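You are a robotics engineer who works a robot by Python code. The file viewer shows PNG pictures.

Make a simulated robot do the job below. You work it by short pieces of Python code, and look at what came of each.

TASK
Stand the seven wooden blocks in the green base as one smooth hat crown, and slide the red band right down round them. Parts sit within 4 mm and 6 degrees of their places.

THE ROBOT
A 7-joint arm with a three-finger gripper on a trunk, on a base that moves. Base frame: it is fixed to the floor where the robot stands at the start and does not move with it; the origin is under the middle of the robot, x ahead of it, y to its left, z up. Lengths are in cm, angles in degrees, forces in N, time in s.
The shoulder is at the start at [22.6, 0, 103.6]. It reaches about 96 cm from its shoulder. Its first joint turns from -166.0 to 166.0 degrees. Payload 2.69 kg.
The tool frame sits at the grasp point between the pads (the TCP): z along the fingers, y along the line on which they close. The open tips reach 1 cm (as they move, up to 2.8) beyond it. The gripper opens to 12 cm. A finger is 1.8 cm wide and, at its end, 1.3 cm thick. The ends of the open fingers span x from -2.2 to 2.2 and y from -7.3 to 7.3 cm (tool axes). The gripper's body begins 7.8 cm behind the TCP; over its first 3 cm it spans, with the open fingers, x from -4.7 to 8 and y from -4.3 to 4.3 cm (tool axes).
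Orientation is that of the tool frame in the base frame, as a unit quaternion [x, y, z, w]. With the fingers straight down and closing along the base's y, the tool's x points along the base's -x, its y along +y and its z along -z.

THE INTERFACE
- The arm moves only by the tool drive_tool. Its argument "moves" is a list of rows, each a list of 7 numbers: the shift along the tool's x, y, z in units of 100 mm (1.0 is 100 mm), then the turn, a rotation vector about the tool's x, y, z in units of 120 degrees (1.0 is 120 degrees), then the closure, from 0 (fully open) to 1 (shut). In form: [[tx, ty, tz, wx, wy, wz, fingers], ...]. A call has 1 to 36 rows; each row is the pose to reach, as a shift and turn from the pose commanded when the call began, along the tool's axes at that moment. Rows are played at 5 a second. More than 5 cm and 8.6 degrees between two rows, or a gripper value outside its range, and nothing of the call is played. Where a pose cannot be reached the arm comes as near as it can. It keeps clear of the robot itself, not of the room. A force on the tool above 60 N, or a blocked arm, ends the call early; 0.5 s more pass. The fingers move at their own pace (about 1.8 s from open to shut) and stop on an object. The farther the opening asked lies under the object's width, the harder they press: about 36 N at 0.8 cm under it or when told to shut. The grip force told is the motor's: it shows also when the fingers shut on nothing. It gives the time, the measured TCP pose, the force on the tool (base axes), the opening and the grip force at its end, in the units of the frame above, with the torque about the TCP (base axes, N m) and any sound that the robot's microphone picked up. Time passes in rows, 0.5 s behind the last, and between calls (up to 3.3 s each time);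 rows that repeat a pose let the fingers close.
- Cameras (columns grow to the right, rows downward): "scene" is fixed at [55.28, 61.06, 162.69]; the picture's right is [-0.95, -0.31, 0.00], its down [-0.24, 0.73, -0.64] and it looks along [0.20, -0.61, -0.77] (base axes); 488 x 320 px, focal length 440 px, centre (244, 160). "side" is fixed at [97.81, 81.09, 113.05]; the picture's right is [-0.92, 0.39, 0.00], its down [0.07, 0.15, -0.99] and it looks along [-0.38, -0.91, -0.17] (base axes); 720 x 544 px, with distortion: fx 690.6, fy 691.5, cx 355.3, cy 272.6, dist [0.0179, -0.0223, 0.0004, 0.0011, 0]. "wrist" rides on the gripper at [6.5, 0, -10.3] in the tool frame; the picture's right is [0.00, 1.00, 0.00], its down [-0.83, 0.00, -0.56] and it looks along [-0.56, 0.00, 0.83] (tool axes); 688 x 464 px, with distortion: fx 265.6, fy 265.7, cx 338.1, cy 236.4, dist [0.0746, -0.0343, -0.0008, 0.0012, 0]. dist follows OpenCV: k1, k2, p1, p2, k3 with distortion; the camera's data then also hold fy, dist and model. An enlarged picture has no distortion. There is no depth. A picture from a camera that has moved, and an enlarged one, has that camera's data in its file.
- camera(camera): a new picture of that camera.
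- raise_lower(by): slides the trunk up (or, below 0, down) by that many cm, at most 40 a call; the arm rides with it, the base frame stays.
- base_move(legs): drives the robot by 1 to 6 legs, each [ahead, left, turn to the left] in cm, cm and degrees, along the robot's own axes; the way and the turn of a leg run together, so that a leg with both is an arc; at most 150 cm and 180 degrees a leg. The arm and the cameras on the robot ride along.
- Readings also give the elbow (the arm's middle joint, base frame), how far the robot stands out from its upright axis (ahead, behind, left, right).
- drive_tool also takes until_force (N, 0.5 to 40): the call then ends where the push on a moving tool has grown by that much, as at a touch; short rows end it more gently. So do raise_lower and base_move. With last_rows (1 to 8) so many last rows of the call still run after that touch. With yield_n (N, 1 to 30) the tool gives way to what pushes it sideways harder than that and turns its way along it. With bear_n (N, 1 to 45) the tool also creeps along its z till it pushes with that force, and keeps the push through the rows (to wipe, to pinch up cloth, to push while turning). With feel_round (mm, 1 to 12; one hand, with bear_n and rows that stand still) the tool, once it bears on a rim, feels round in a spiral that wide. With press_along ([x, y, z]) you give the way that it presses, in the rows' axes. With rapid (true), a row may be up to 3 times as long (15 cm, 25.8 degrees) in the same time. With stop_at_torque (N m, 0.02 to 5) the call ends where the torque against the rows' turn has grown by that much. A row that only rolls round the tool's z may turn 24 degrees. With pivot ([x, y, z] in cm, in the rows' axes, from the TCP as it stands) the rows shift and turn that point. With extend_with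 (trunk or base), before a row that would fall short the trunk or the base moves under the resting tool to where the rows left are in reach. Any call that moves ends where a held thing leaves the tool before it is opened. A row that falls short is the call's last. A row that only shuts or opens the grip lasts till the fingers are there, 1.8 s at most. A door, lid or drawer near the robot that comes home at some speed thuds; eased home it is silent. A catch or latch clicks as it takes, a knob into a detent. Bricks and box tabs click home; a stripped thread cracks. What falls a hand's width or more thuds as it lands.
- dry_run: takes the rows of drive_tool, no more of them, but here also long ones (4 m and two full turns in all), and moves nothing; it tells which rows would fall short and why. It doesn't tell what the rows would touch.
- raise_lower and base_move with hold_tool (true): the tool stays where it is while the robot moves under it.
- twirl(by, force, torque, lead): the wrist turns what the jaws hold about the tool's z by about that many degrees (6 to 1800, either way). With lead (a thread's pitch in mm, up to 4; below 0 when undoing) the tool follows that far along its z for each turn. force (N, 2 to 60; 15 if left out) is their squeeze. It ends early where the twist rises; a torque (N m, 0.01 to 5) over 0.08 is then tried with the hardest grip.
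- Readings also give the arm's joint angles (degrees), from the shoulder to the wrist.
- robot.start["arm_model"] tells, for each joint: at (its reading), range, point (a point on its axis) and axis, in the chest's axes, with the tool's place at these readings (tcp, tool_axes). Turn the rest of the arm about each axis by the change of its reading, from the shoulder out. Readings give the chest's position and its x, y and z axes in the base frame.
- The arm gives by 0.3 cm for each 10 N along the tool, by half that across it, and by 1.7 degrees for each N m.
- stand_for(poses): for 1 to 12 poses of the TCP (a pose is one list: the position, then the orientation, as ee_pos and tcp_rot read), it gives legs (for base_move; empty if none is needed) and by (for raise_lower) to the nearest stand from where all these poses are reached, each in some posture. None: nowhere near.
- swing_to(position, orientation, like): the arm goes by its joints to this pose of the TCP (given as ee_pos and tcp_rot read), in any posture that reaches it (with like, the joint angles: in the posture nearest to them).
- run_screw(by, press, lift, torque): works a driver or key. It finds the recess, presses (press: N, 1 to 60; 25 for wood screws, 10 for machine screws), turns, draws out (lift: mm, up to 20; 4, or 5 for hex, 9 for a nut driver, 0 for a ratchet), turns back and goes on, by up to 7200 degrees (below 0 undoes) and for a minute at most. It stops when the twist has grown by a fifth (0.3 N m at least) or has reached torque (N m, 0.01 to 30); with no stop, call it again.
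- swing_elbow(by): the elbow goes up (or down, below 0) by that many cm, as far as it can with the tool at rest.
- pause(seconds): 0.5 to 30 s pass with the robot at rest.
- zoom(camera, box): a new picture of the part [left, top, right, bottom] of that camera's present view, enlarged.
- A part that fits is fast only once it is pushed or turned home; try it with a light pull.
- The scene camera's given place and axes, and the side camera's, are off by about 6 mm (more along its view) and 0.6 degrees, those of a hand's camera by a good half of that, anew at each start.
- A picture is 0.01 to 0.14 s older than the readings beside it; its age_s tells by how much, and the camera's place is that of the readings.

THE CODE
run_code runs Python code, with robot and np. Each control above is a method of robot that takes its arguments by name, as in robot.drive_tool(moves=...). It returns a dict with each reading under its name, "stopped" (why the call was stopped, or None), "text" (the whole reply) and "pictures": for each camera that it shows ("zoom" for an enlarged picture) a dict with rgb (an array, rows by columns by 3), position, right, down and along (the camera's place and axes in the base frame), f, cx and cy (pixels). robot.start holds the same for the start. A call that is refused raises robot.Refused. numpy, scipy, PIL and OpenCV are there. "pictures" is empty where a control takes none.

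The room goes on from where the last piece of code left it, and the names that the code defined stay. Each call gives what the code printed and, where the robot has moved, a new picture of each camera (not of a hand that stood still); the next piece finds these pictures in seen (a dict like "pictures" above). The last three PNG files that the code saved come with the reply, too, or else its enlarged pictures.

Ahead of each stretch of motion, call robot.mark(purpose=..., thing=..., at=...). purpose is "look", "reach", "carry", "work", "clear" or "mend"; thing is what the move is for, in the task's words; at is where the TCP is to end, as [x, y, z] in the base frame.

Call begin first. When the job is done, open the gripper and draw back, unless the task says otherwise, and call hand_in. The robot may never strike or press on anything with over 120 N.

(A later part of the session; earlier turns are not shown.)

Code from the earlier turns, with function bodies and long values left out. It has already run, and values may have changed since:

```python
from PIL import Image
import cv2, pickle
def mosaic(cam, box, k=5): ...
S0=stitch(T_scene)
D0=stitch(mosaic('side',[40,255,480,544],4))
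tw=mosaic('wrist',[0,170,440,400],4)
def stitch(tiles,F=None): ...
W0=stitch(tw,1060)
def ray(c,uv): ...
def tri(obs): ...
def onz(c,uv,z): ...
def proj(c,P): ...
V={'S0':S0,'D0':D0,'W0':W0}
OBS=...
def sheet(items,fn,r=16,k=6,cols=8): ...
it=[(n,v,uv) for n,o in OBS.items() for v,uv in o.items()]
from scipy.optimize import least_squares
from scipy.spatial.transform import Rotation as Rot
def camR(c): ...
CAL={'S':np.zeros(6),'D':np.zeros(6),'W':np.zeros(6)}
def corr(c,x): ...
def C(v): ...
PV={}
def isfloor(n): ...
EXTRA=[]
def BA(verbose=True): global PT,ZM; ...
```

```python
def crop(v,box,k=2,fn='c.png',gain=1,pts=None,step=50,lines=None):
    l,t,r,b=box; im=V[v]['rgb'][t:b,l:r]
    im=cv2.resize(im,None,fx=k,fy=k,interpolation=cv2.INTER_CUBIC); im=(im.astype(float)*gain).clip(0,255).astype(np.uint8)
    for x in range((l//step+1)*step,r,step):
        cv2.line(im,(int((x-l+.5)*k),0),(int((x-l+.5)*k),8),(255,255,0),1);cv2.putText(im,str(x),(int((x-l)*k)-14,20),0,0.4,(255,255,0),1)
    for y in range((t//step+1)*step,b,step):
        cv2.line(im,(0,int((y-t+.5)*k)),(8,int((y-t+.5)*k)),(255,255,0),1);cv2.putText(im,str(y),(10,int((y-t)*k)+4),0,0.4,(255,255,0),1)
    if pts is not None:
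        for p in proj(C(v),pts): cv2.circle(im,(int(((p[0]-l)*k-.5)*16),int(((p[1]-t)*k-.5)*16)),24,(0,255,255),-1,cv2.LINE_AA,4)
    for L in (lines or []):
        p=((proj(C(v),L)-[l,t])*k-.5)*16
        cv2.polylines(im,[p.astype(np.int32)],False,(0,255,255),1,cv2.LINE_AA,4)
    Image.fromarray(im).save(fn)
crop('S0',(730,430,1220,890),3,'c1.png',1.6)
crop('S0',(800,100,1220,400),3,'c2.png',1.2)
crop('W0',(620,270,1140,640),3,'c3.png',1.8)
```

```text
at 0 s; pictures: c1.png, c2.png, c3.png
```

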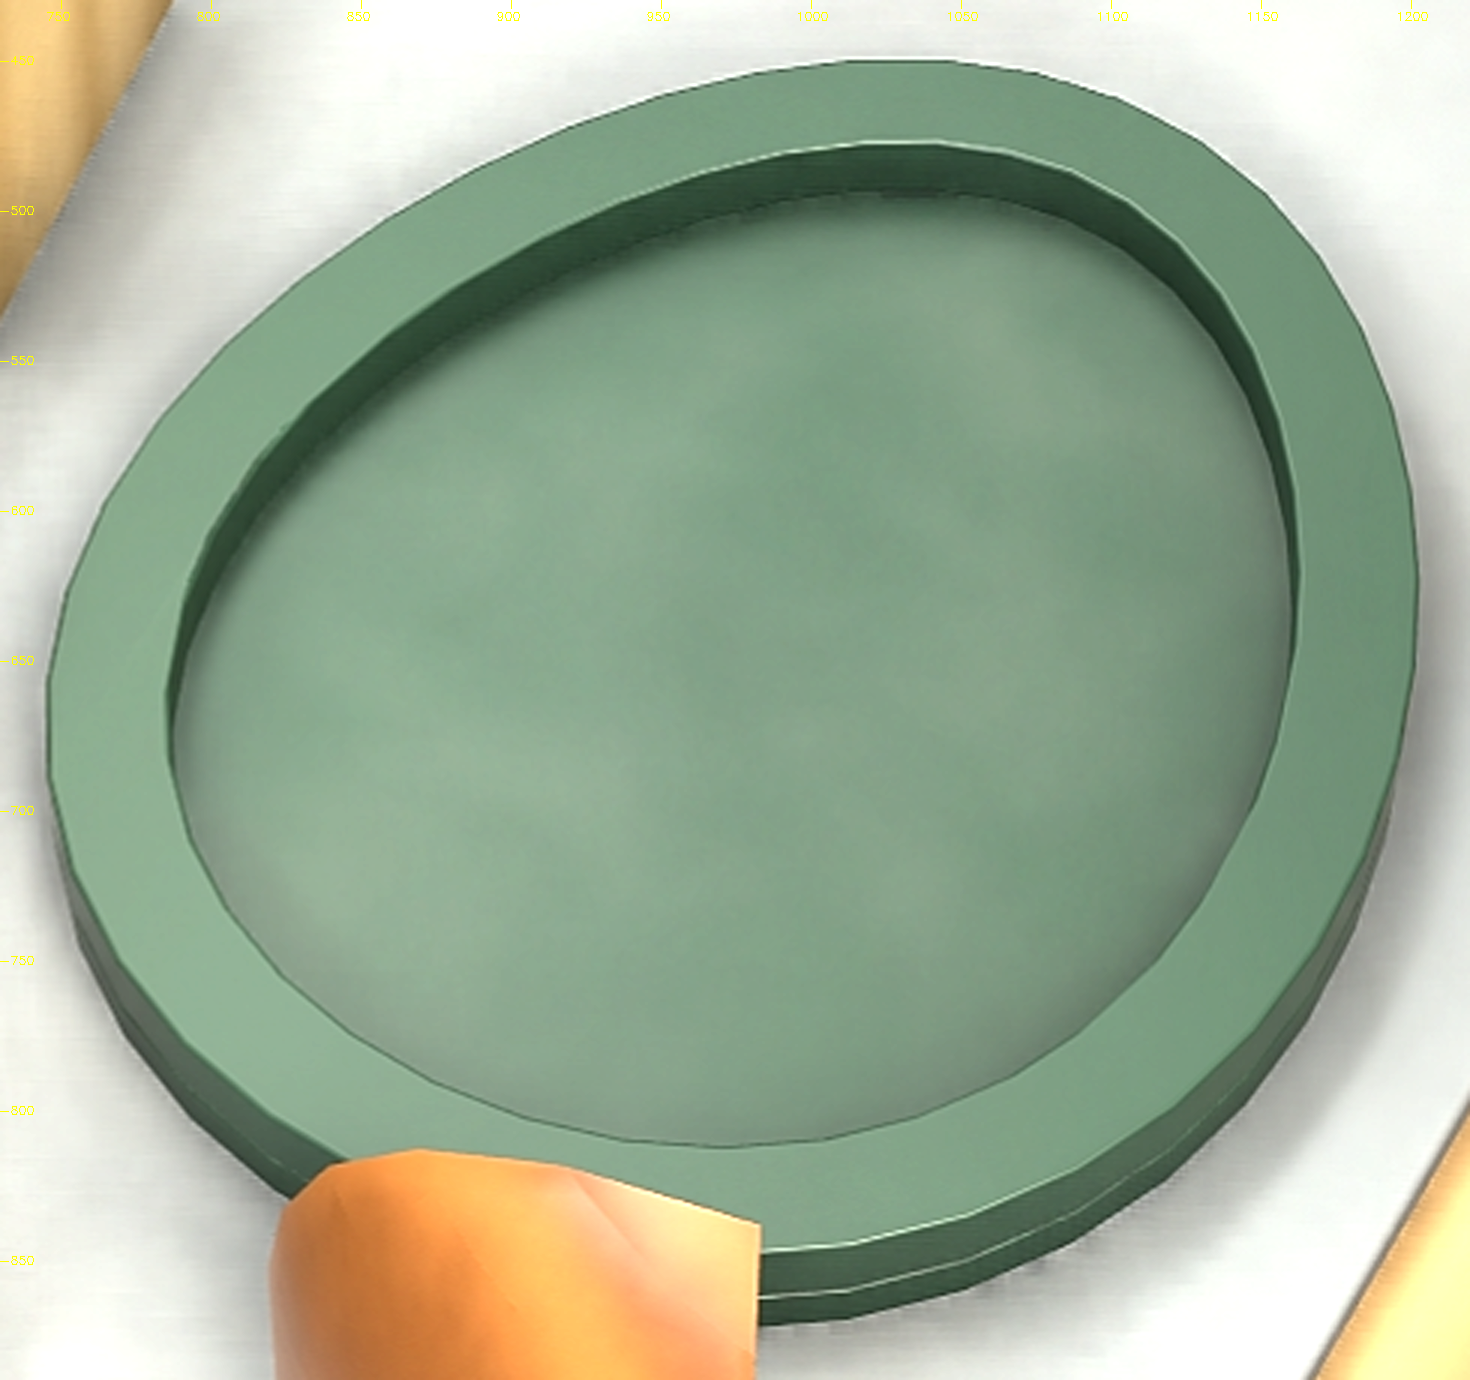

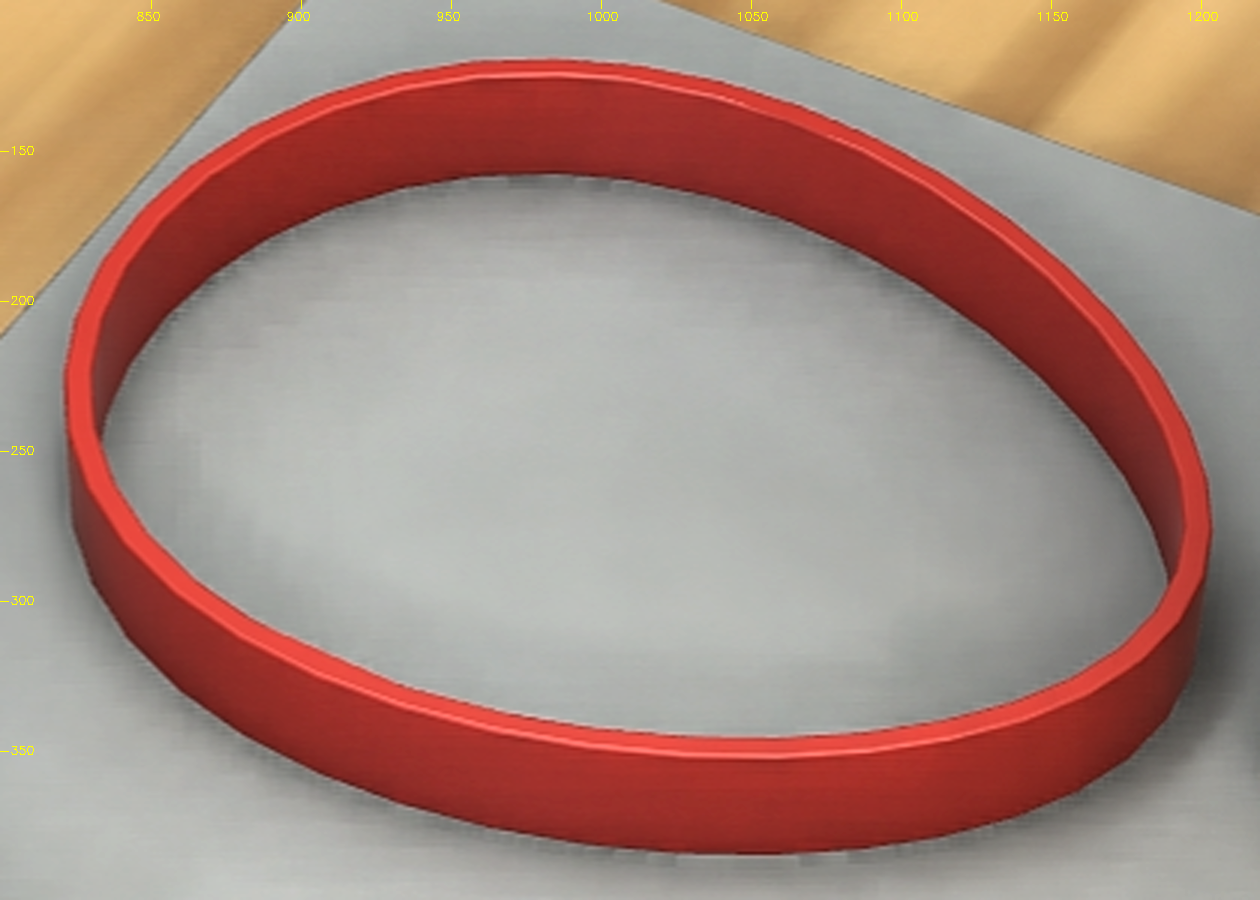

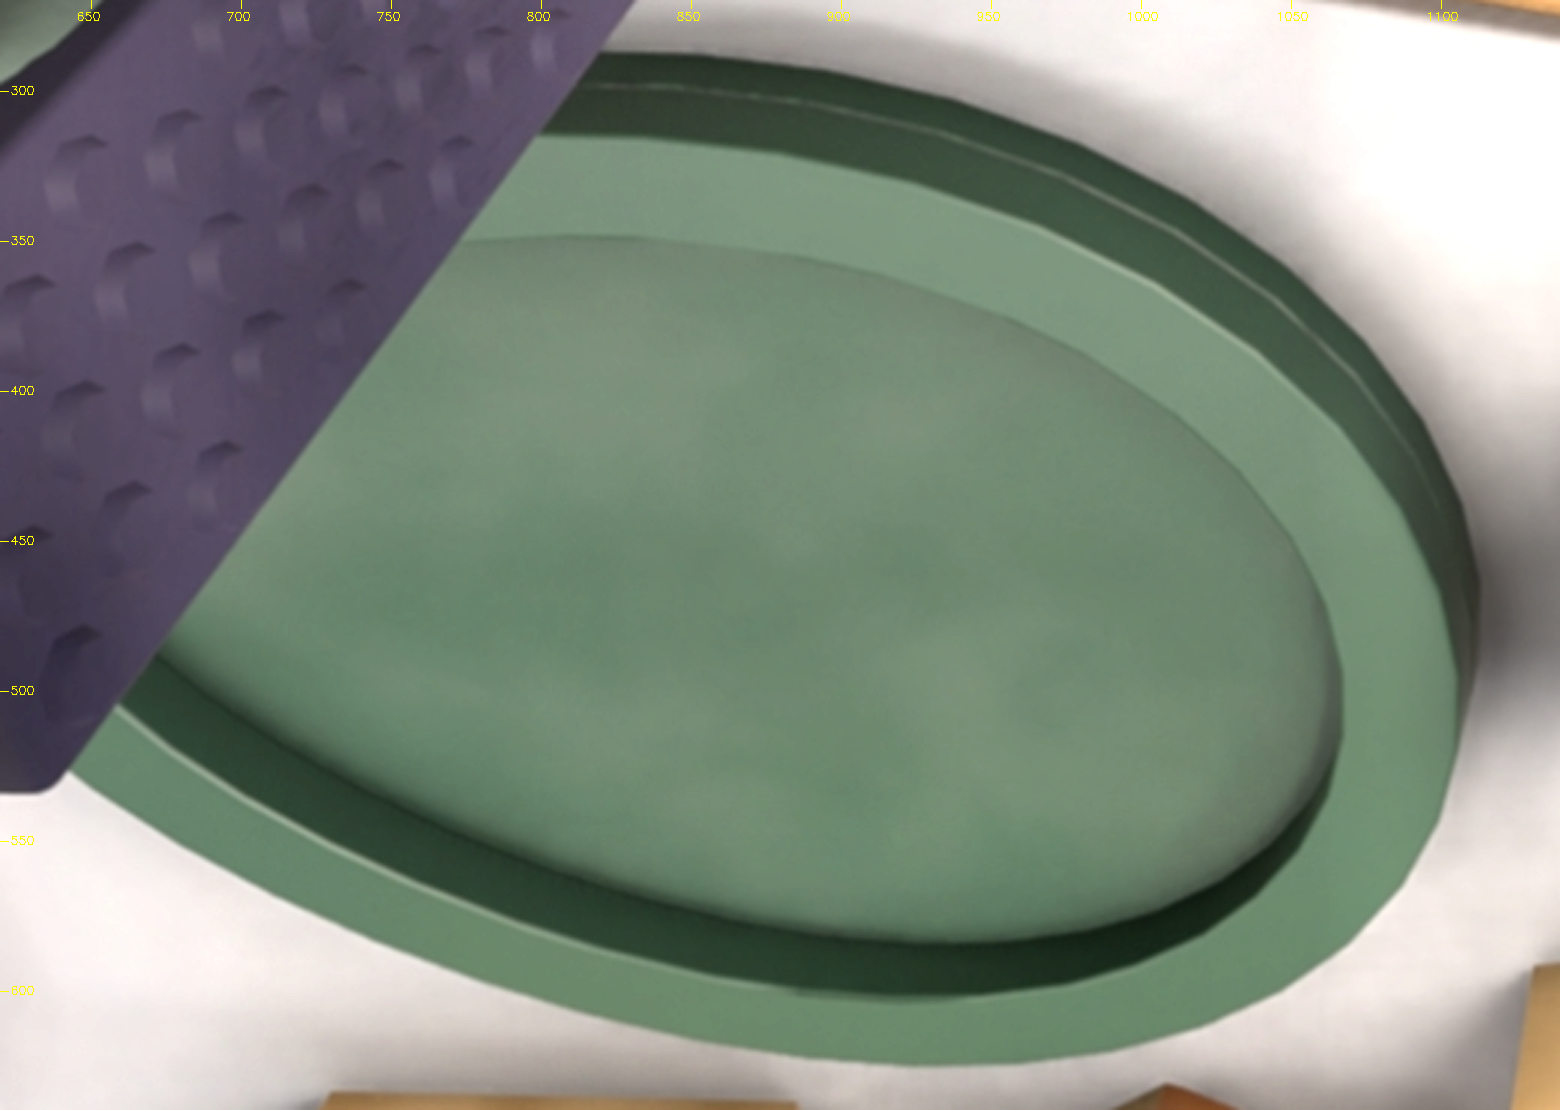

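```python
def uncrop(p,l,t,k): return np.array(p,float)/k+[l,t]+0.5/k
bi_S=uncrop([(866,143),(940,144),(1010,154),(1072,171),(1128,201),(1180,242),(1220,293),(1254,351),(1279,420),(1295,492),(1300,570),(1295,655),(1280,735),(1252,808),(1205,898),(1155,965),(1080,1032),(1010,1077),(920,1116),(822,1140),(722,1147),(620,1139),(525,1117),(432,1081),(350,1032),(280,974),(226,906),(189,835),(169,762),(167,690),(183,608),(210,535),(256,464),(312,402),(385,337),(460,286),(540,240),(622,202),(705,173),(785,154)],730,430,3)
bo_S=uncrop([(848,61),(945,61),(1037,73),(1122,101),(1200,142),(1268,195),(1322,258),(1364,332),(1393,407),(1411,495),(1418,580),(1414,670),(1396,770),(1365,858),(1318,942),(1255,1030),(1172,1110),(1082,1167),(968,1216),(850,1245),(272,1115),(186,1045),(121,965),(74,868),(49,775),(47,688),(65,595),(104,505),(160,421),(225,348),(305,277),(388,218),(478,168),(570,127),(662,96),(755,73)],730,430,3)
bb_S=uncrop([(848,1319),(965,1290),(1075,1241),(1165,1180),(1245,1105),(1308,1018),(192,1118),(124,1032)],730,430,3)
bf_S=uncrop([(848,1291),(968,1261),(1078,1212),(1165,1152)],730,430,3)
bi_W=uncrop([(600,236),(800,256),(1000,317),(1180,418),(1290,540),(1340,672),(1330,792),(1297,851),(1203,935),(1063,984),(900,996),(708,974),(510,918),(330,845),(180,755)],620,270,3)
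bo_W=uncrop([(640,137),(780,153),(912,183),(1038,226),(1155,284),(1255,351),(1340,428),(1402,512),(1441,595),(1457,680),(1439,822),(1403,886),(1348,944),(1282,991),(1200,1027),(1108,1052),(1015,1064),(808,1057),(590,1015),(380,942),(185,847)],620,270,3)
bb_W=uncrop([(700,54),(830,71),(958,101),(1078,143),(1190,198),(1286,265),(1365,340),(1423,418)],620,270,3)
bfi_W=uncrop([(960,942),(1120,922),(800,931),(600,886),(400,810),(250,722)],620,270,3)
ri_S=uncrop([(560,78),(470,80),(390,92),(315,115),(215,172),(130,260),(95,345),(92,400),(112,475),(150,535),(195,582),(255,622),(400,685),(580,726),(760,738),(930,722),(1070,680),(1155,612),(1182,545),(1180,480),(1140,388),(1050,285),(930,192),(800,127),(680,91)],800,100,3)
ro_S=uncrop([(560,59),(400,73),(255,127),(145,207),(82,310),(65,385),(88,480),(175,590),(245,642),(400,705),(590,747),(770,758),(940,742),(1085,696),(1175,625),(1210,545),(1205,475),(1160,372),(1065,265),(940,174),(805,108),(680,72)],800,100,3)
rb_S=uncrop([(92,582),(180,690),(320,772),(480,826),(660,851),(760,854),(940,836),(1080,790),(1168,717)],800,100,3)
rbi_S=uncrop([(540,174),(400,188),(270,238),(170,315),(680,188),(820,234),(960,311),(1080,417)],800,100,3)
def egg(a,b,e,off=0,n=720):
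    t=np.linspace(0,2*np.pi,n,endpoint=False)
    P=np.stack([a*np.cos(t),b*np.sin(t)*(1-e*np.cos(t))],1)
    d=np.roll(P,-1,0)-np.roll(P,1,0); N=np.stack([d[:,1],-d[:,0]],1); N/=np.linalg.norm(N,axis=1)[:,None]
    return P+off*N,N
def R2(a): a=np.radians(a); return np.array([[np.cos(a),-np.sin(a)],[np.sin(a),np.cos(a)]])
def sdist(Q,P,N):
    i=np.argmin(((Q[:,None]-P[None])**2).sum(-1),1); return ((Q-P[i])*N[i]).sum(1)
def back(v,uvs,z): c=C(v); return np.array([onz(c,u,z)[:2] for u in uvs])
def fitbase():
    def r(x):
        cx,cy,th,a,b,e,w,h,hf=x; P,N=egg(a,b,e); L=lambda v,u,z:(back(v,u,ZM+z)-[cx,cy])@R2(th)
        return np.r_[sdist(L('S0',bi_S,h),P,N),sdist(L('S0',bo_S,h),P,N)-w,sdist(L('S0',bb_S,0),P,N)-w,sdist(L('S0',bf_S,hf),P,N)-w,sdist(L('W0',bi_W,h),P,N),sdist(L('W0',bo_W,h),P,N)-w,sdist(L('W0',bb_W,0),P,N)-w,sdist(L('W0',bfi_W,hf),P,N)]
    s=least_squares(r,[70,2,-105,10,8,.15,2,2,.8]); print(s.x,np.std(s.fun),np.abs(s.fun).max()); return s
def fitband():
    def r(x):
        cx,cy,th,a,b,e,w,h=x; P,N=egg(a,b,e); L=lambda v,u,z:(back(v,u,ZM+z)-[cx,cy])@R2(th)
        return np.r_[sdist(L('S0',ri_S,h),P,N),sdist(L('S0',ro_S,h),P,N)-w,sdist(L('S0',rb_S,0),P,N)-w,sdist(L('S0',rbi_S,0),P,N)]
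    s=least_squares(r,[77,-20,170,10,8,.15,.5,2.5]); print(s.x,np.std(s.fun),np.abs(s.fun).max()); return s
np.set_printoptions(precision=3)
sb=fitbase(); sr=fitband(); print(sb.fun[:76].round(2))
```

```text
[  71.239    2.951 -101.665    9.933    8.016    0.15     1.795    1.899    0.759] 0.02156793187946536 0.06633326433343642
[ 77.326 -22.246 166.575   9.939   8.03    0.149   0.463   2.295] 0.02787655617795838 0.07893679225459294
[ 0.   -0.02 -0.02  0.04  0.03  0.05  0.01  0.02  0.    0.01 -0.01 -0.    0.01 -0.03 -0.01  0.01 -0.01 -0.01 -0.01 -0.   -0.01 -0.01 -0.01  0.   -0.    0.01
 -0.    0.    0.02  0.01  0.01  0.06  0.05  0.02  0.02 -0.01 -0.01  0.    0.   -0.   -0.   -0.02 -0.   -0.03 -0.03 -0.    0.01 -0.01 -0.   -0.03 -0.03 -0.02
 -0.   -0.01 -0.05 -0.02  0.01 -0.02 -0.02 -0.02 -0.03  0.01  0.   -0.03 -0.    0.01  0.01  0.   -0.01 -0.01  0.    0.02  0.01  0.   -0.01  0.  ]
at 0 s; pictures: none, as the robot has not moved
```

```python
BASE=sb.x.copy(); BAND=sr.x.copy()
crop('S0',(150,620,1000,1180),2,'c1.png',1.1)
crop('W0',(880,330,1520,810),2.5,'c2.png',1.3)
crop('S0',(1190,100,1450,420),3,'c3.png',1.5)
```

```text
at 0 s; pictures: c1.png, c2.png, c3.png
```

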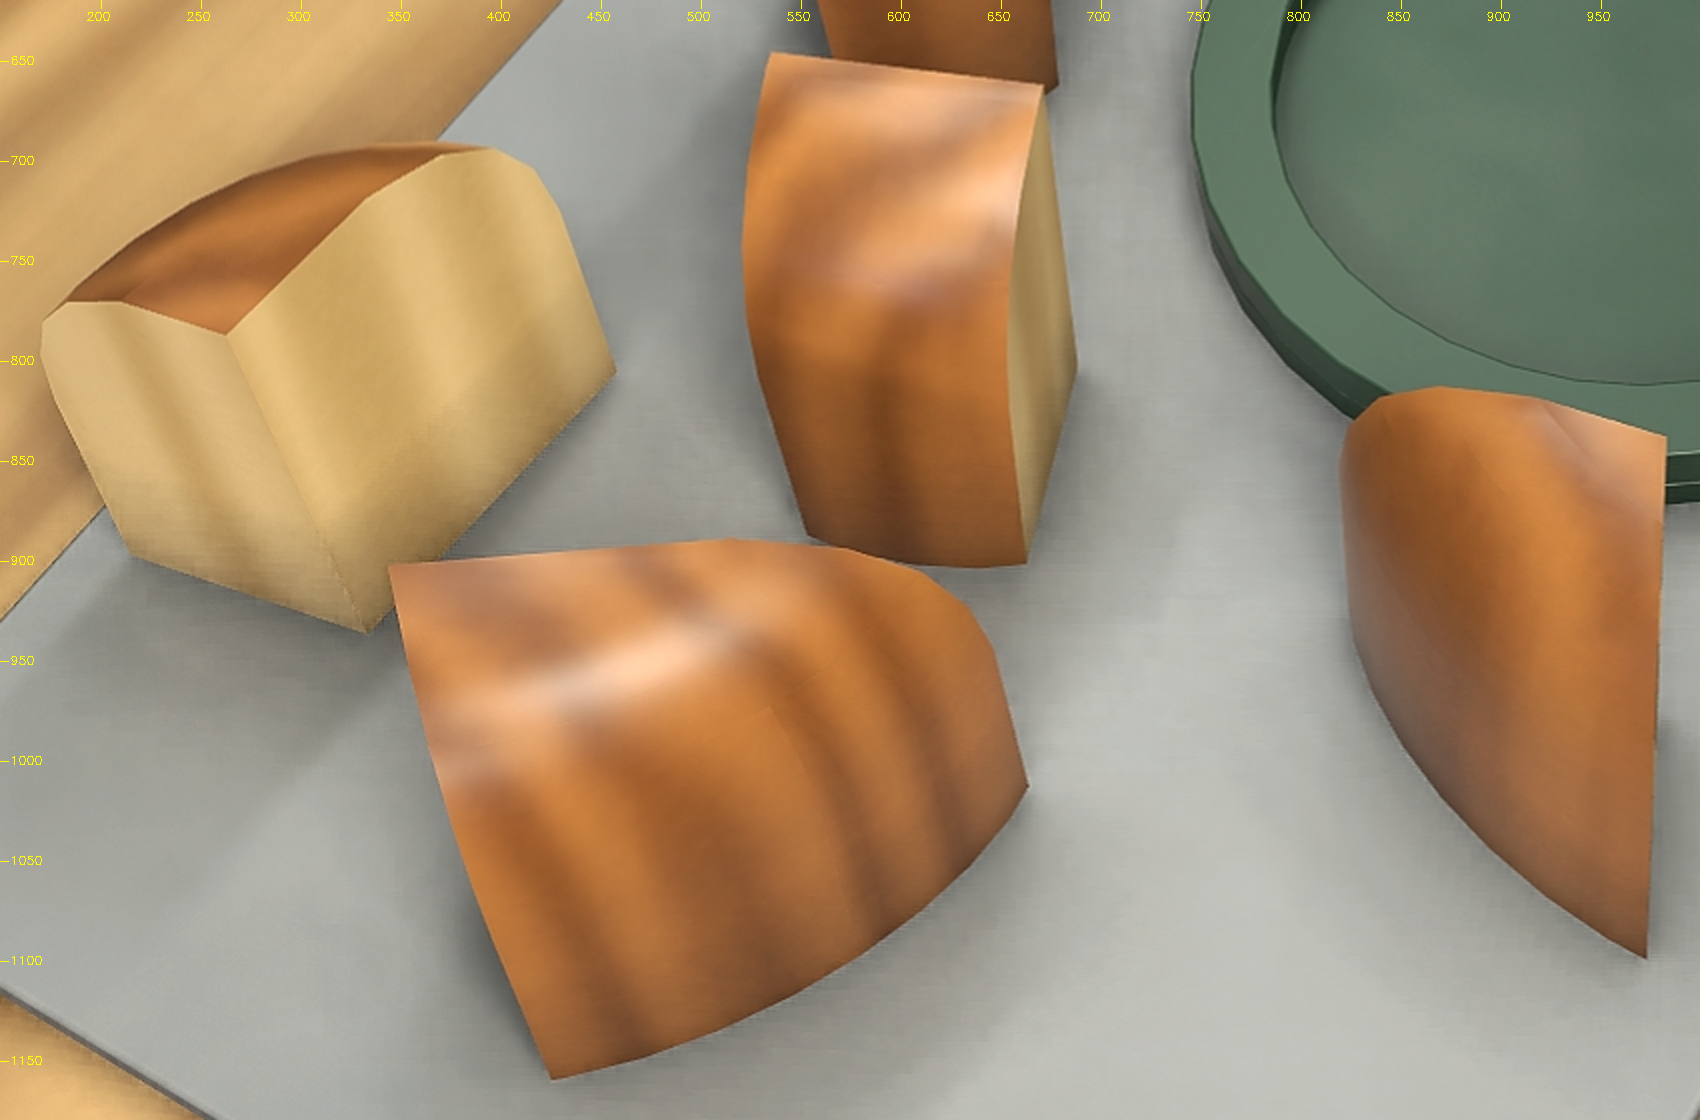

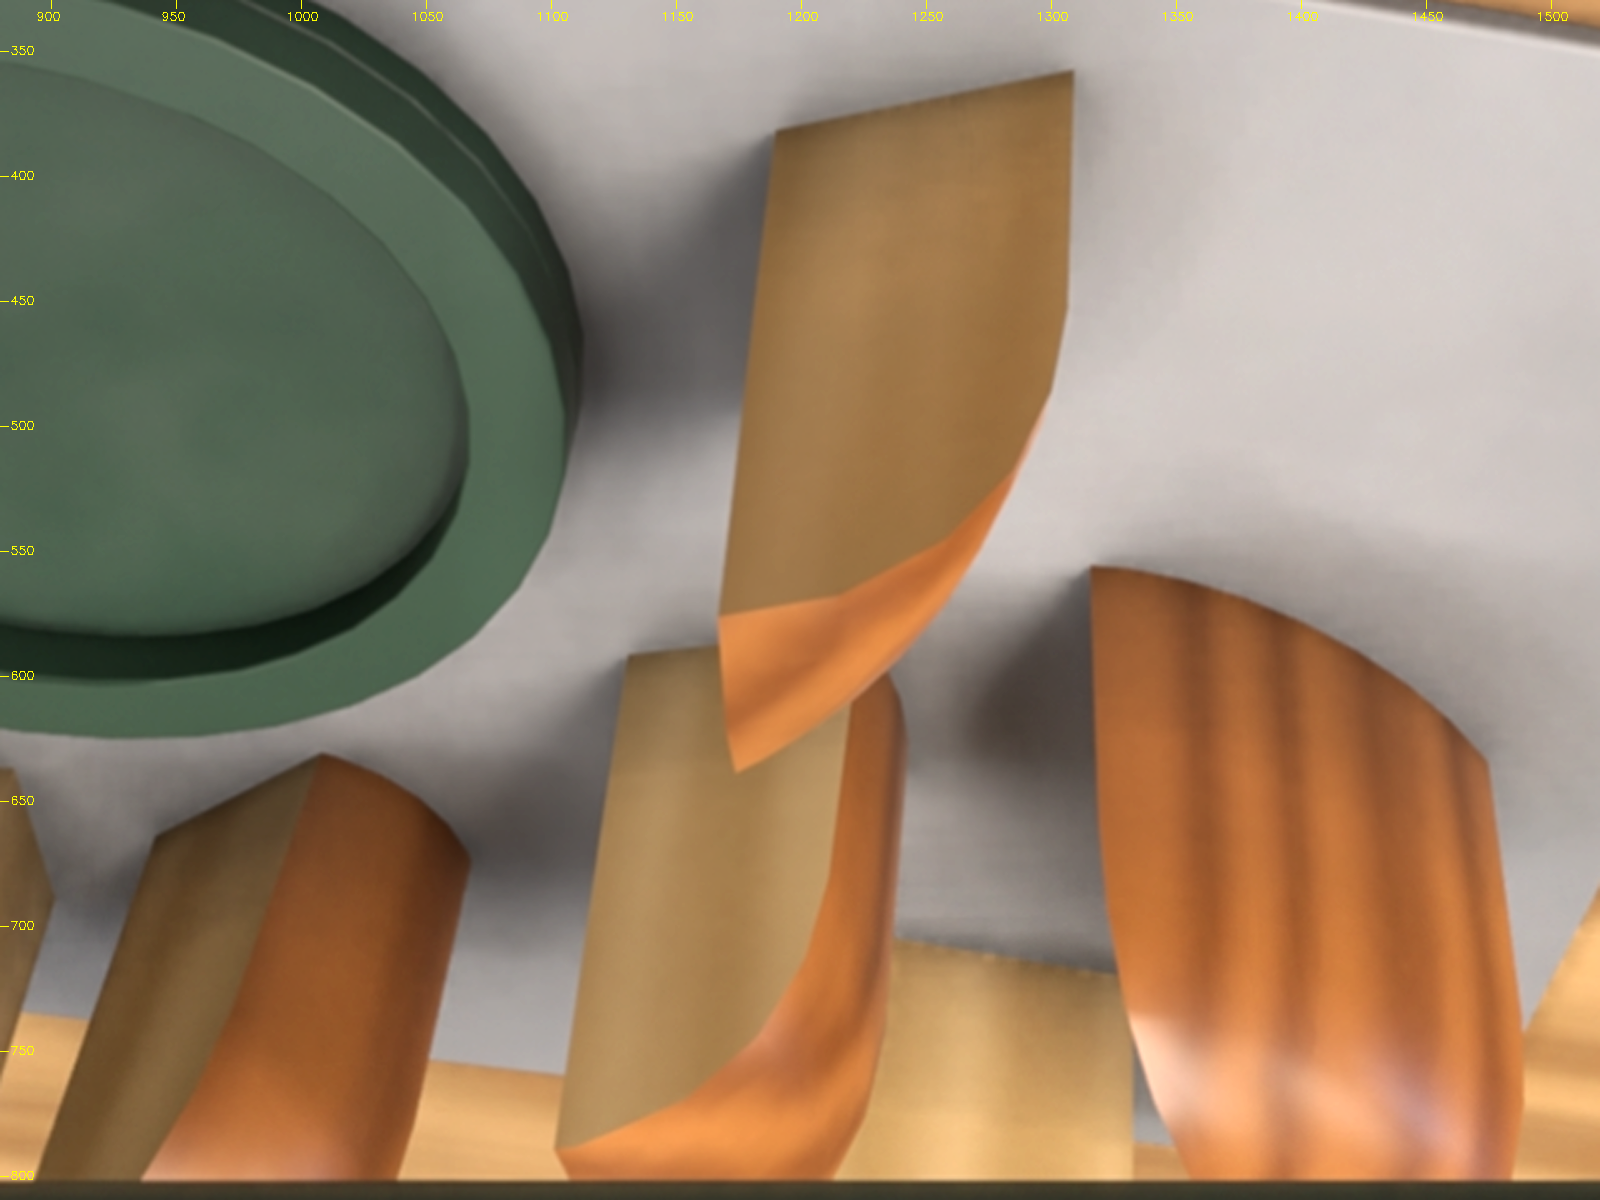

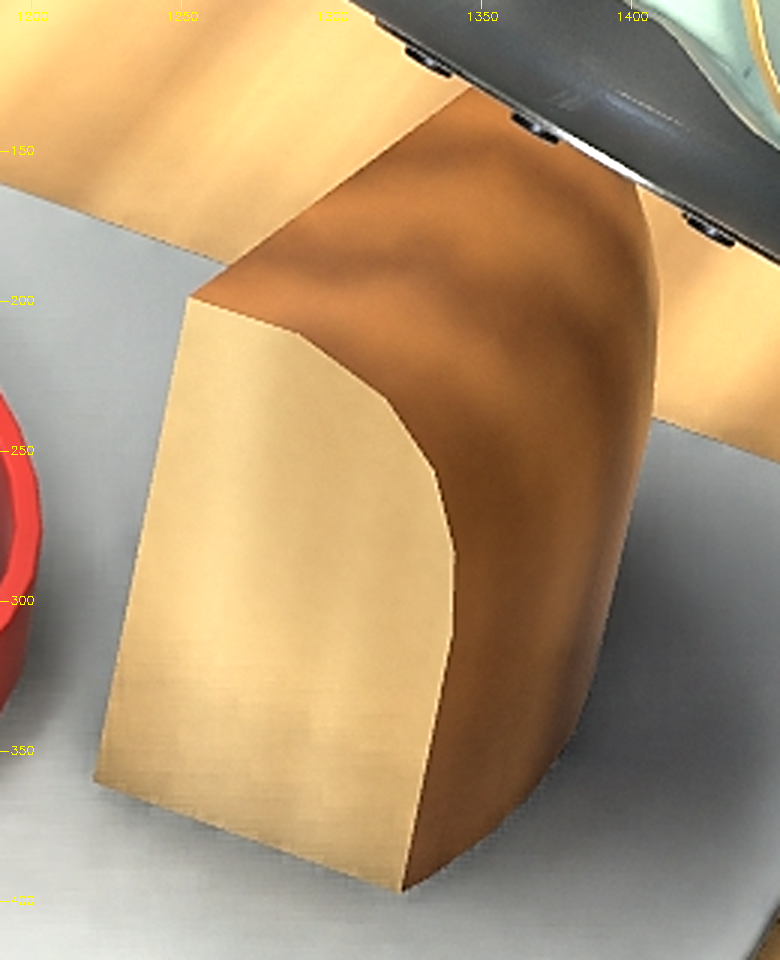

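```python
crop('D0',(380,120,980,860),2,'c1.png',1.3)
crop('D0',(1000,50,1250,400),3,'c2.png',1.5)
crop('W0',(0,170,360,570),3,'c3.png',2)
```

```text
at 0 s; pictures: c1.png, c2.png, c3.png
```

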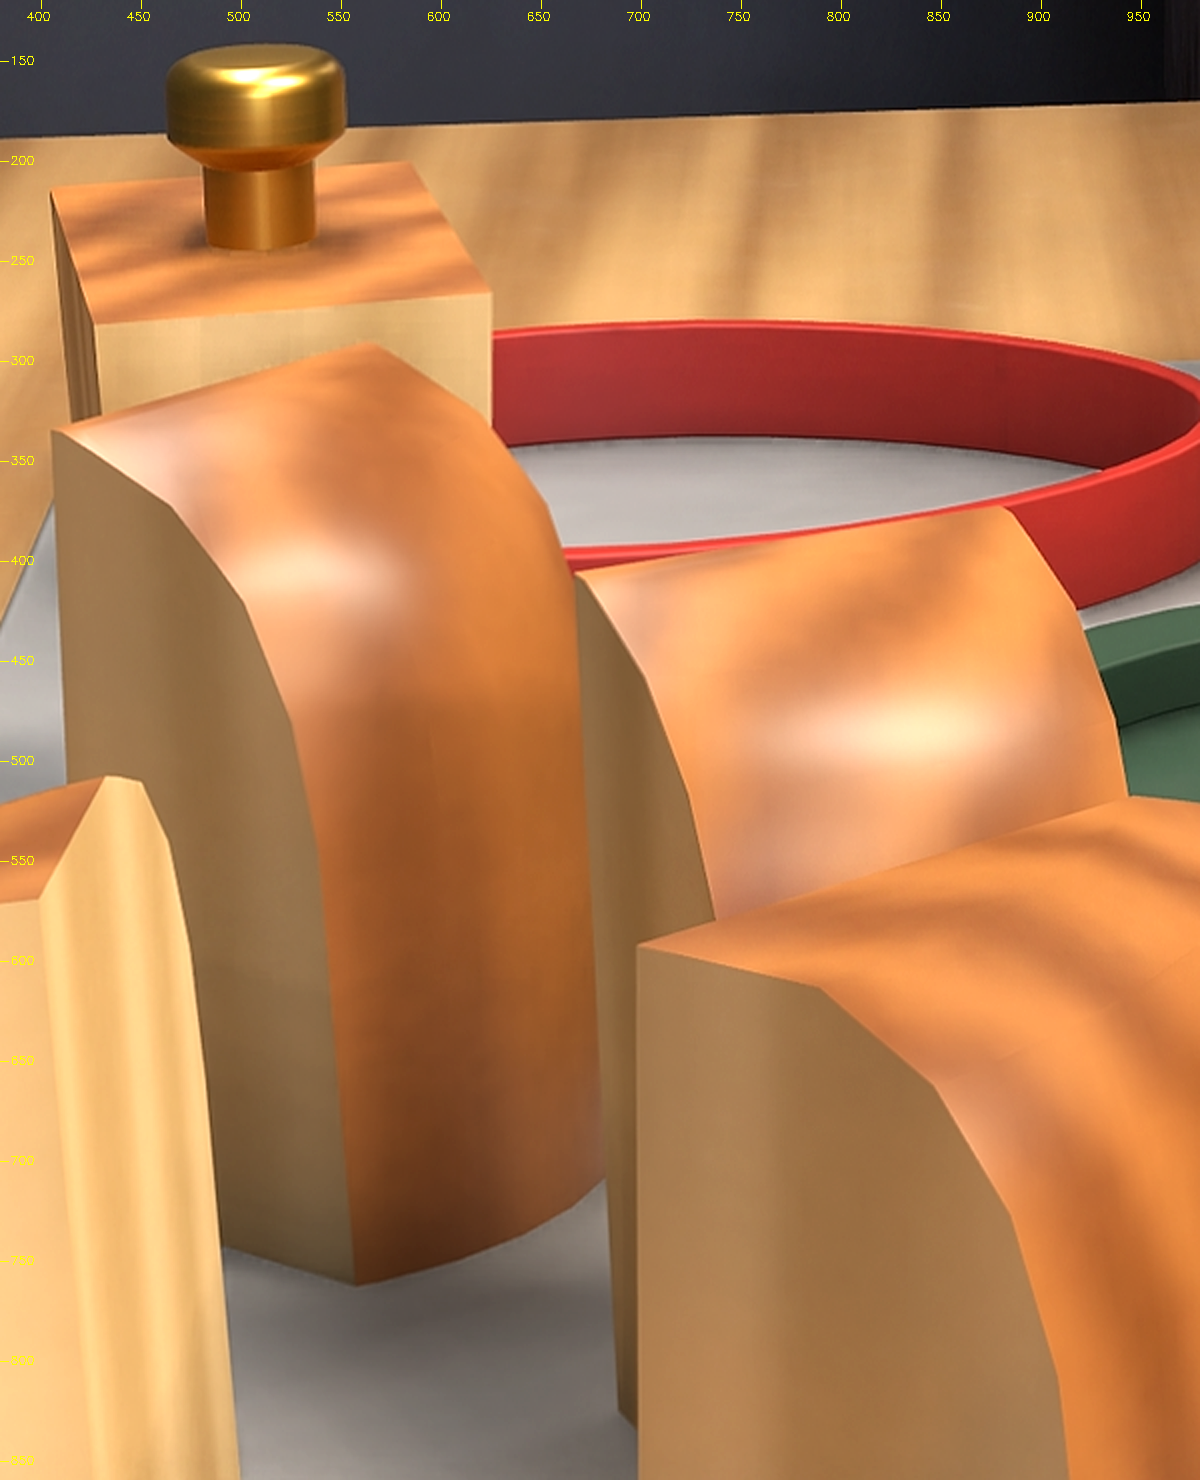

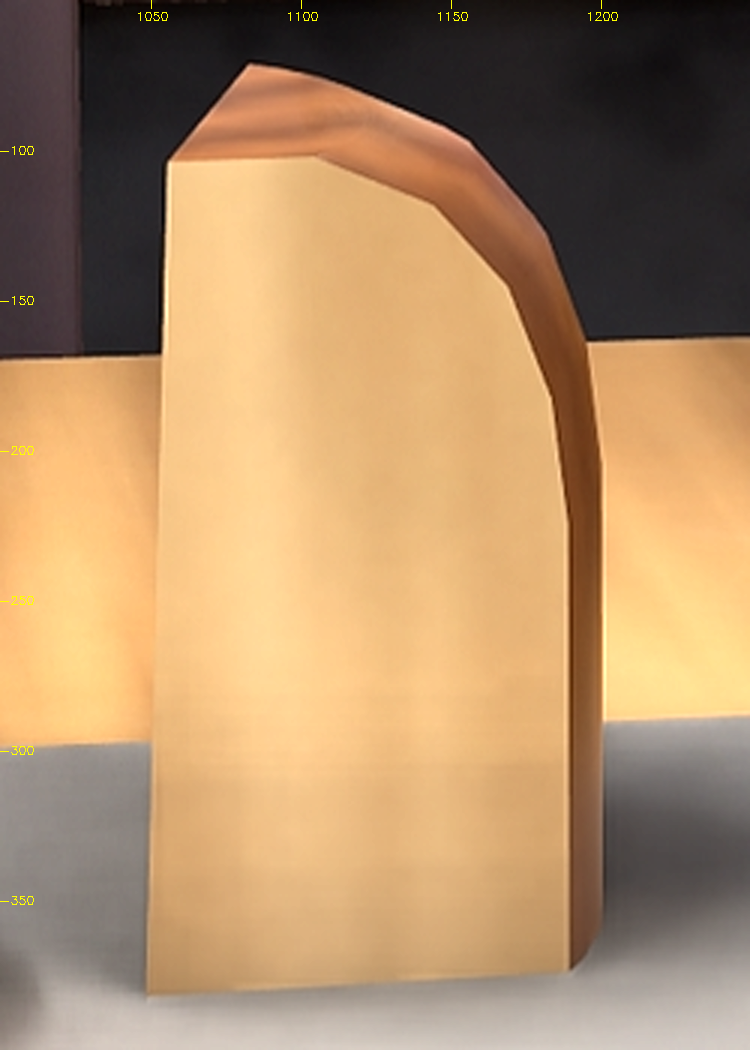

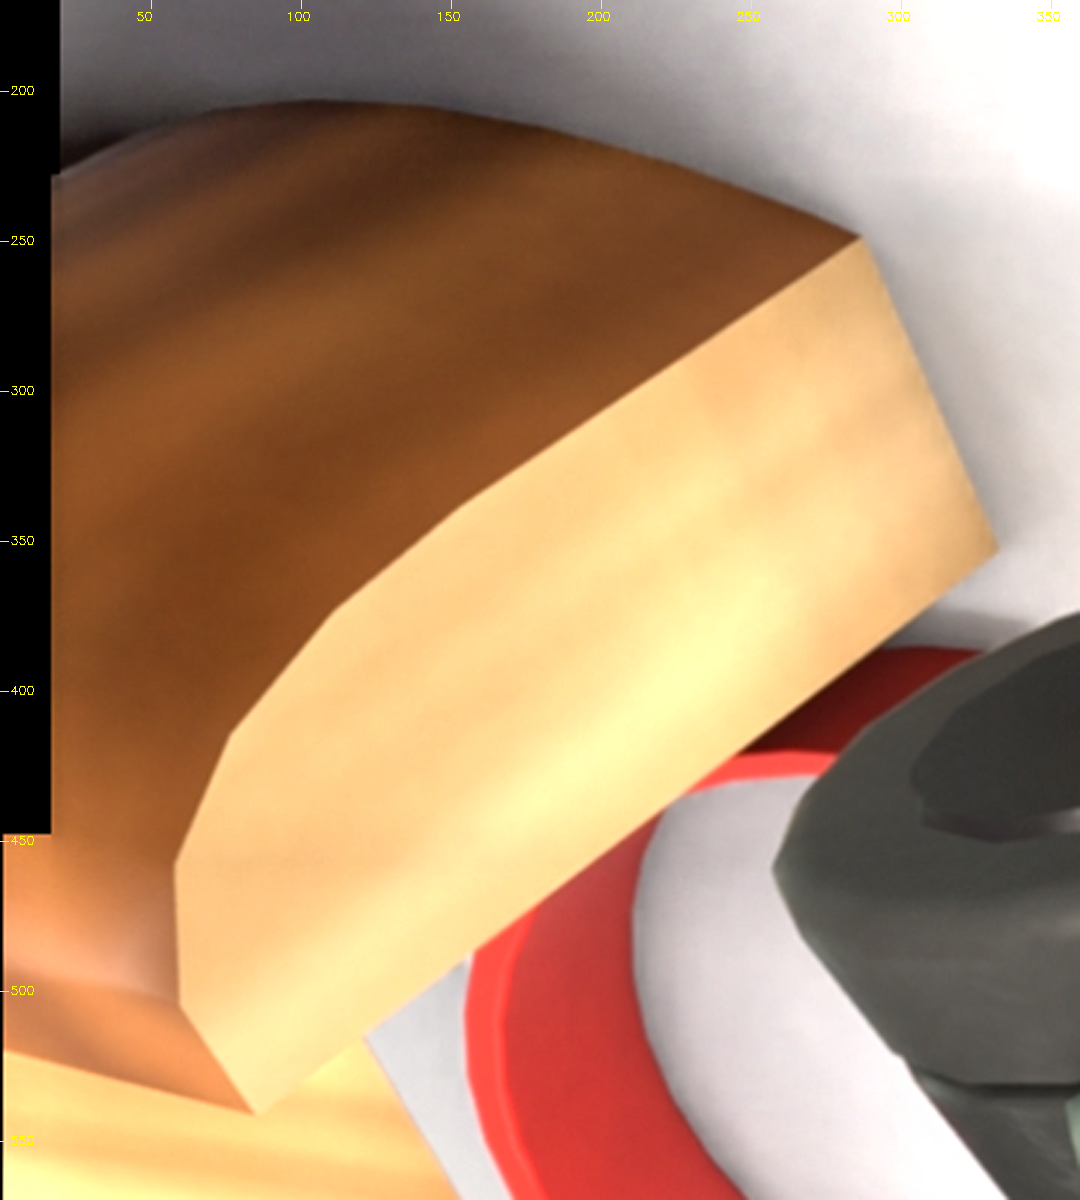

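```python
ARC={'F':[('S0',uncrop([(552,1080),(645,1058),(725,1027),(795,995),(860,955),(920,911),(970,866),(1008,821),(1029,786)],150,620,2)),('W0',uncrop([(1150,570),(1200,583),(1260,603),(1320,632),(1380,667),(1440,715)],880,330,2.5))],
'G':[('S0',uncrop([(1646,959),(1595,928),(1545,893),(1490,848),(1440,795),(1403,745),(1373,690)],150,620,2)),('D0',np.array([(1197,794.5),(1225,804),(1275,817),(1340,827),(1420,834),(1500,835),(1588,830.5)])+.5)],
'A':[('S0',uncrop([(402,891),(450,865),(492,835),(535,790),(572,738)],1190,100,3)),('W0',uncrop([(862,236),(780,202),(680,166),(550,128),(430,106),(320,99),(215,108)],0,170,3))],
'B':[('D0',uncrop([(356,1285),(410,1274),(465,1259),(520,1237),(570,1209),(602,1181)],380,120,2)),('W0',uncrop([(322,753),(360,766),(410,793),(448,826),(470,860)],880,330,2.5))],
'C':[('S0',uncrop([(808,534),(835,545),(920,565),(975,568),(1027,563)],150,620,2))],'E':[]}
def fitcrown(sEF,sB,show=False):
    # sEF: side (+1/-1) of pair E,F ; sB: end of B
    arcs={k:np.vstack([back(v,u,ZM) for v,u in ARC[k]]) if ARC[k] else np.zeros((0,2)) for k in ARC}
    def model(g):
        a,b,w0,w1,k0,k1,kc,c1,m1,c2,m2=g
        P,N=egg(a,b,.15,n=1440)
        def hit(p,d):
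            from scipy.optimize import brentq
            f=lambda s:(lambda q:(q[0]/a)**2+(q[1]/(b*(1-.15*q[0]/a)))**2-1)(p+s*d)
            return p+brentq(f,0,14)*d
        M={}
        for (sh,lo),s,c,m in [('EF',sEF,c1,m1),('GA',-sEF,c2,m2)]:
            d=s*np.array([-np.sin(np.radians(m)),np.cos(np.radians(m))]); p=np.array([c,s*w0])
            for n,sg in((sh,1),(lo,-1)):
                M[n+'bc']=p;M[n+'tc']=p+d*(w1-w0)/abs(d[1]);M[n+'bo']=hit(p,d);M[n+'bt']=hit(p,np.array([s*sg,0.]))
        for n,s in(('B',sB),('C',-sB)):
            for i,sy in(('1',-s),('2',s)):
                M[n+'b'+i]=np.array([kc+s*k0,sy*w0]);M[n+'t'+i]=np.array([kc+s*k1,sy*w1]);M[n+'bo'+i]=hit(M[n+'b'+i],np.array([s,0.]))
        for i,(sx,sy) in zip('1234',[(-1,1),(-1,-1),(1,-1),(1,1)]):
            M['Kb'+i]=np.array([kc+sx*k0,sy*w0]);M['Kt'+i]=np.array([kc+sx*k1,sy*w1])
        return M,P,N
    g0=[9.66,7.8,2.3,2.75,4.16,4.72,0,1.4*sEF,14,-2.4*sEF,17]
    M,_,_=model(g0); x0=list(g0); ks='ABCEFGK'
    for k in ks:
        ns=[n for n in M if n[0]==k and n in PT]; A=np.array([M[n] for n in ns]);B=np.array([PT[n][:2] for n in ns])
        za=(A-A.mean(0))@[1,1j];zb=(B-B.mean(0))@[1,1j];th=np.degrees(np.angle((zb*za.conj()).sum())); x0+=[*(B.mean(0)-R2(th)@A.mean(0)),th]
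    def r(x,pr=False):
        M,P,N=model(x[:11]); out=[]
        for k,p in zip(ks,x[11:].reshape(-1,3)):
            o=[]
            for n in M:
                if n[0]==k and n in PT: o.append((PT[n][:2]-p[:2])@R2(p[2])-M[n])
            if pr: print([n for n in M if n[0]==k and n in PT])
            if k in arcs and len(arcs[k]): o.append(sdist((arcs[k]-p[:2])@R2(p[2]),P,N))
            if pr: print(k,p,np.concatenate(o).round(2))
            out+=o
        return np.concatenate(out)
    s=least_squares(r,x0); print(sEF,sB,'cost',round(s.cost,4),s.x[:11])
    if show: r(s.x,True)
    return s.x[:11],dict(zip(ks,s.x[11:].reshape(-1,3))),model(s.x[:11])[0]
for a in(1,-1):
    for b in (1,-1): fitcrown(a,b)
```

```text
1 1 cost 1.1924 [ 9.804  7.381  2.365  2.743  4.178  4.799 -0.192  1.109 15.543 -2.968 22.59 ]
1 -1 cost 1.2957 [ 9.82   7.378  2.364  2.742  4.174  4.795  0.001  1.105 15.542 -2.978 22.572]
-1 1 cost 0.0573 [ 9.678  7.794  2.343  2.76   4.142  4.762 -0.185 -1.599 14.22   2.257 17.052]
-1 -1 cost 0.1709 [ 9.689  7.794  2.341  2.759  4.138  4.759  0.017 -1.596 14.215  2.263 17.035]
at 0 s; pictures: none, as the robot has not moved
```

```python
G_,POSE,MOD=fitcrown(-1,1,True); fitcrown(-1,-1,True)
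def clip(P,p,n):
    out=[];d=(P-p)@n
    for i in range(len(P)):
        j=(i+1)%len(P)
        if d[i]>=0: out.append(P[i])
        if d[i]*d[j]<0: out.append(P[i]+(P[j]-P[i])*d[i]/(d[i]-d[j]))
    return np.array(out)
# profile of dome from A's cut face
n=np.r_[R2(90)@(PT['Abo']-PT['Abc'])[:2],0];u=(PT['Abo']-PT['Abc']);L=np.linalg.norm(u);u/=L
for uv in uncrop([(169,162),(316,156),(435,205),(508,288),(551,398),(568,525),(569,970)],1000,50,3):
    c=C('D0');d=ray(c,uv);p=c['position']+d*((PT['Abc']-c['position'])@n)/(d@n);print(round(L-(p-PT['Abc'])@u,2),round(p[2]-ZM,2))
kc=np.mean([PT['Kt'+i] for i in '1234'],0);print(kc)
c=C('D0');n=kc-c['position'];n[2]=0;n/=np.linalg.norm(n)
for uv in uncrop([(166,85),(346,80),(167,130),(347,124),(203,165),(314,161),(206,240),(316,237),(190,58),(322,54)],380,120,2):
    d=ray(c,uv);p=c['position']+d*((kc-c['position'])@n)/(d@n);print('knob',np.cross(n,p-kc)[2].round(2),(p[2]-ZM).round(2))
```

```text
-1 1 cost 0.0573 [ 9.678  7.794  2.343  2.76   4.142  4.762 -0.185 -1.599 14.22   2.257 17.052]
['Abc', 'Atc', 'Abo']
A [ 66.237 -22.03   62.305] [-0.01 -0.01  0.06  0.04 -0.01 -0.01 -0.06 -0.01  0.01 -0.04 -0.04  0.01  0.   -0.01  0.01  0.01  0.02  0.05]
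['Bt1', 'Bbo1', 'Bb2', 'Bt2', 'Bbo2']
B [ 91.57    1.442 124.451] [-0.01 -0.06 -0.04  0.04 -0.03  0.01  0.09 -0.04 -0.04  0.   -0.07 -0.02  0.02  0.01  0.02  0.    0.01  0.02  0.    0.01  0.02]
['Cb1', 'Ct1', 'Cbo1', 'Cb2', 'Ct2', 'Cbo2']
C [ 84.239  10.67  -80.987] [ 0.04  0.04 -0.05  0.01  0.01  0.02 -0.04 -0.03 -0.   -0.02  0.04 -0.02 -0.01  0.    0.02  0.02 -0.02]
['Ebc', 'Etc', 'Ebo', 'Ebt']
E [91.066 27.417 74.052] [ 0.   -0.02  0.03  0.06 -0.01 -0.03 -0.03 -0.01]
['Fbc', 'Ftc', 'Fbo', 'Fbt']
F [  87.667   25.714 -157.157] [-0.01  0.03 -0.02  0.    0.02 -0.04 -0.03  0.03  0.02  0.03 -0.01  0.01 -0.02 -0.02 -0.01 -0.01 -0.03  0.09  0.04  0.04 -0.02 -0.02 -0.05]
['Gbc', 'Gtc', 'Gbo', 'Gbt']
G [64.433 16.475 -2.191] [-0.04  0.03 -0.   -0.01 -0.   -0.03 -0.01 -0.04 -0.01 -0.03 -0.03  0.01  0.01  0.01  0.01 -0.02 -0.02  0.04  0.04  0.06  0.02 -0.01]
['Kb1', 'Kt1', 'Kb2', 'Kt2', 'Kb3', 'Kt3', 'Kt4']
K [ 87.215  -3.68  -91.892] [ 0.01 -0.06  0.04 -0.01 -0.01  0.02  0.01  0.01  0.03  0.01 -0.09  0.    0.01  0.03]
-1 -1 cost 0.1709 [ 9.689  7.794  2.341  2.759  4.138  4.759  0.017 -1.596 14.215  2.263 17.035]
['Abc', 'Atc', 'Abo']
A [ 66.235 -22.031  62.362] [-0.01 -0.01  0.05  0.04 -0.01 -0.   -0.06 -0.    0.01 -0.04 -0.04  0.02  0.   -0.    0.01  0.01  0.02  0.04]
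['Bt1', 'Bbo1', 'Bb2', 'Bt2', 'Bbo2']
B [ 91.655   1.305 -55.628] [ 0.01  0.06  0.15 -0.05  0.04 -0.01 -0.08  0.04  0.16 -0.01 -0.18 -0.01  0.12  0.16  0.11 -0.04 -0.12  0.05  0.15  0.1  -0.08]
['Cb1', 'Ct1', 'Cbo1', 'Cb2', 'Ct2', 'Cbo2']
C [84.216 10.844 99.025] [-0.05 -0.03  0.04 -0.01  0.07 -0.02  0.04  0.04 -0.    0.02  0.04  0.02  0.07 -0.03 -0.17 -0.08  0.06]
['Ebc', 'Etc', 'Ebo', 'Ebt']
E [91.068 27.418 74.04 ] [ 0.   -0.02  0.03  0.06 -0.01 -0.03 -0.02 -0.01]
['Fbc', 'Ftc', 'Fbo', 'Fbt']
F [  87.674   25.719 -157.133] [-0.01  0.03 -0.02  0.    0.02 -0.04 -0.03  0.03  0.02  0.03 -0.01  0.01 -0.02 -0.02 -0.01 -0.01 -0.03  0.09  0.04  0.04 -0.02 -0.02 -0.05]
['Gbc', 'Gtc', 'Gbo', 'Gbt']
G [64.424 16.477 -2.204] [-0.04  0.03 -0.   -0.01 -0.   -0.03 -0.01 -0.04 -0.01 -0.03 -0.03  0.01  0.01  0.01  0.01 -0.02 -0.02  0.04  0.04  0.06  0.02 -0.01]
['Kb1', 'Kt1', 'Kb2', 'Kt2', 'Kb3', 'Kt3', 'Kt4']
K [ 87.222  -3.479 -91.89 ] [ 0.   -0.06  0.04 -0.01 -0.01  0.02  0.01  0.01  0.03  0.   -0.09  0.    0.01  0.03]
5.2 11.03
3.3 11.03
1.76 10.33
0.8 9.21
0.24 7.73
0.02 6.03
0.02 0.03
[87.23  -3.49  93.601]
knob 1.31 13.48
knob -1.31 13.42
knob 1.32 12.79
knob -1.29 12.74
knob 0.83 12.23
knob -0.79 12.19
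knob 0.84 11.07
knob -0.77 11.02
knob 0.94 13.88
knob -0.97 13.84
at 0 s; pictures: none, as the robot has not moved
```

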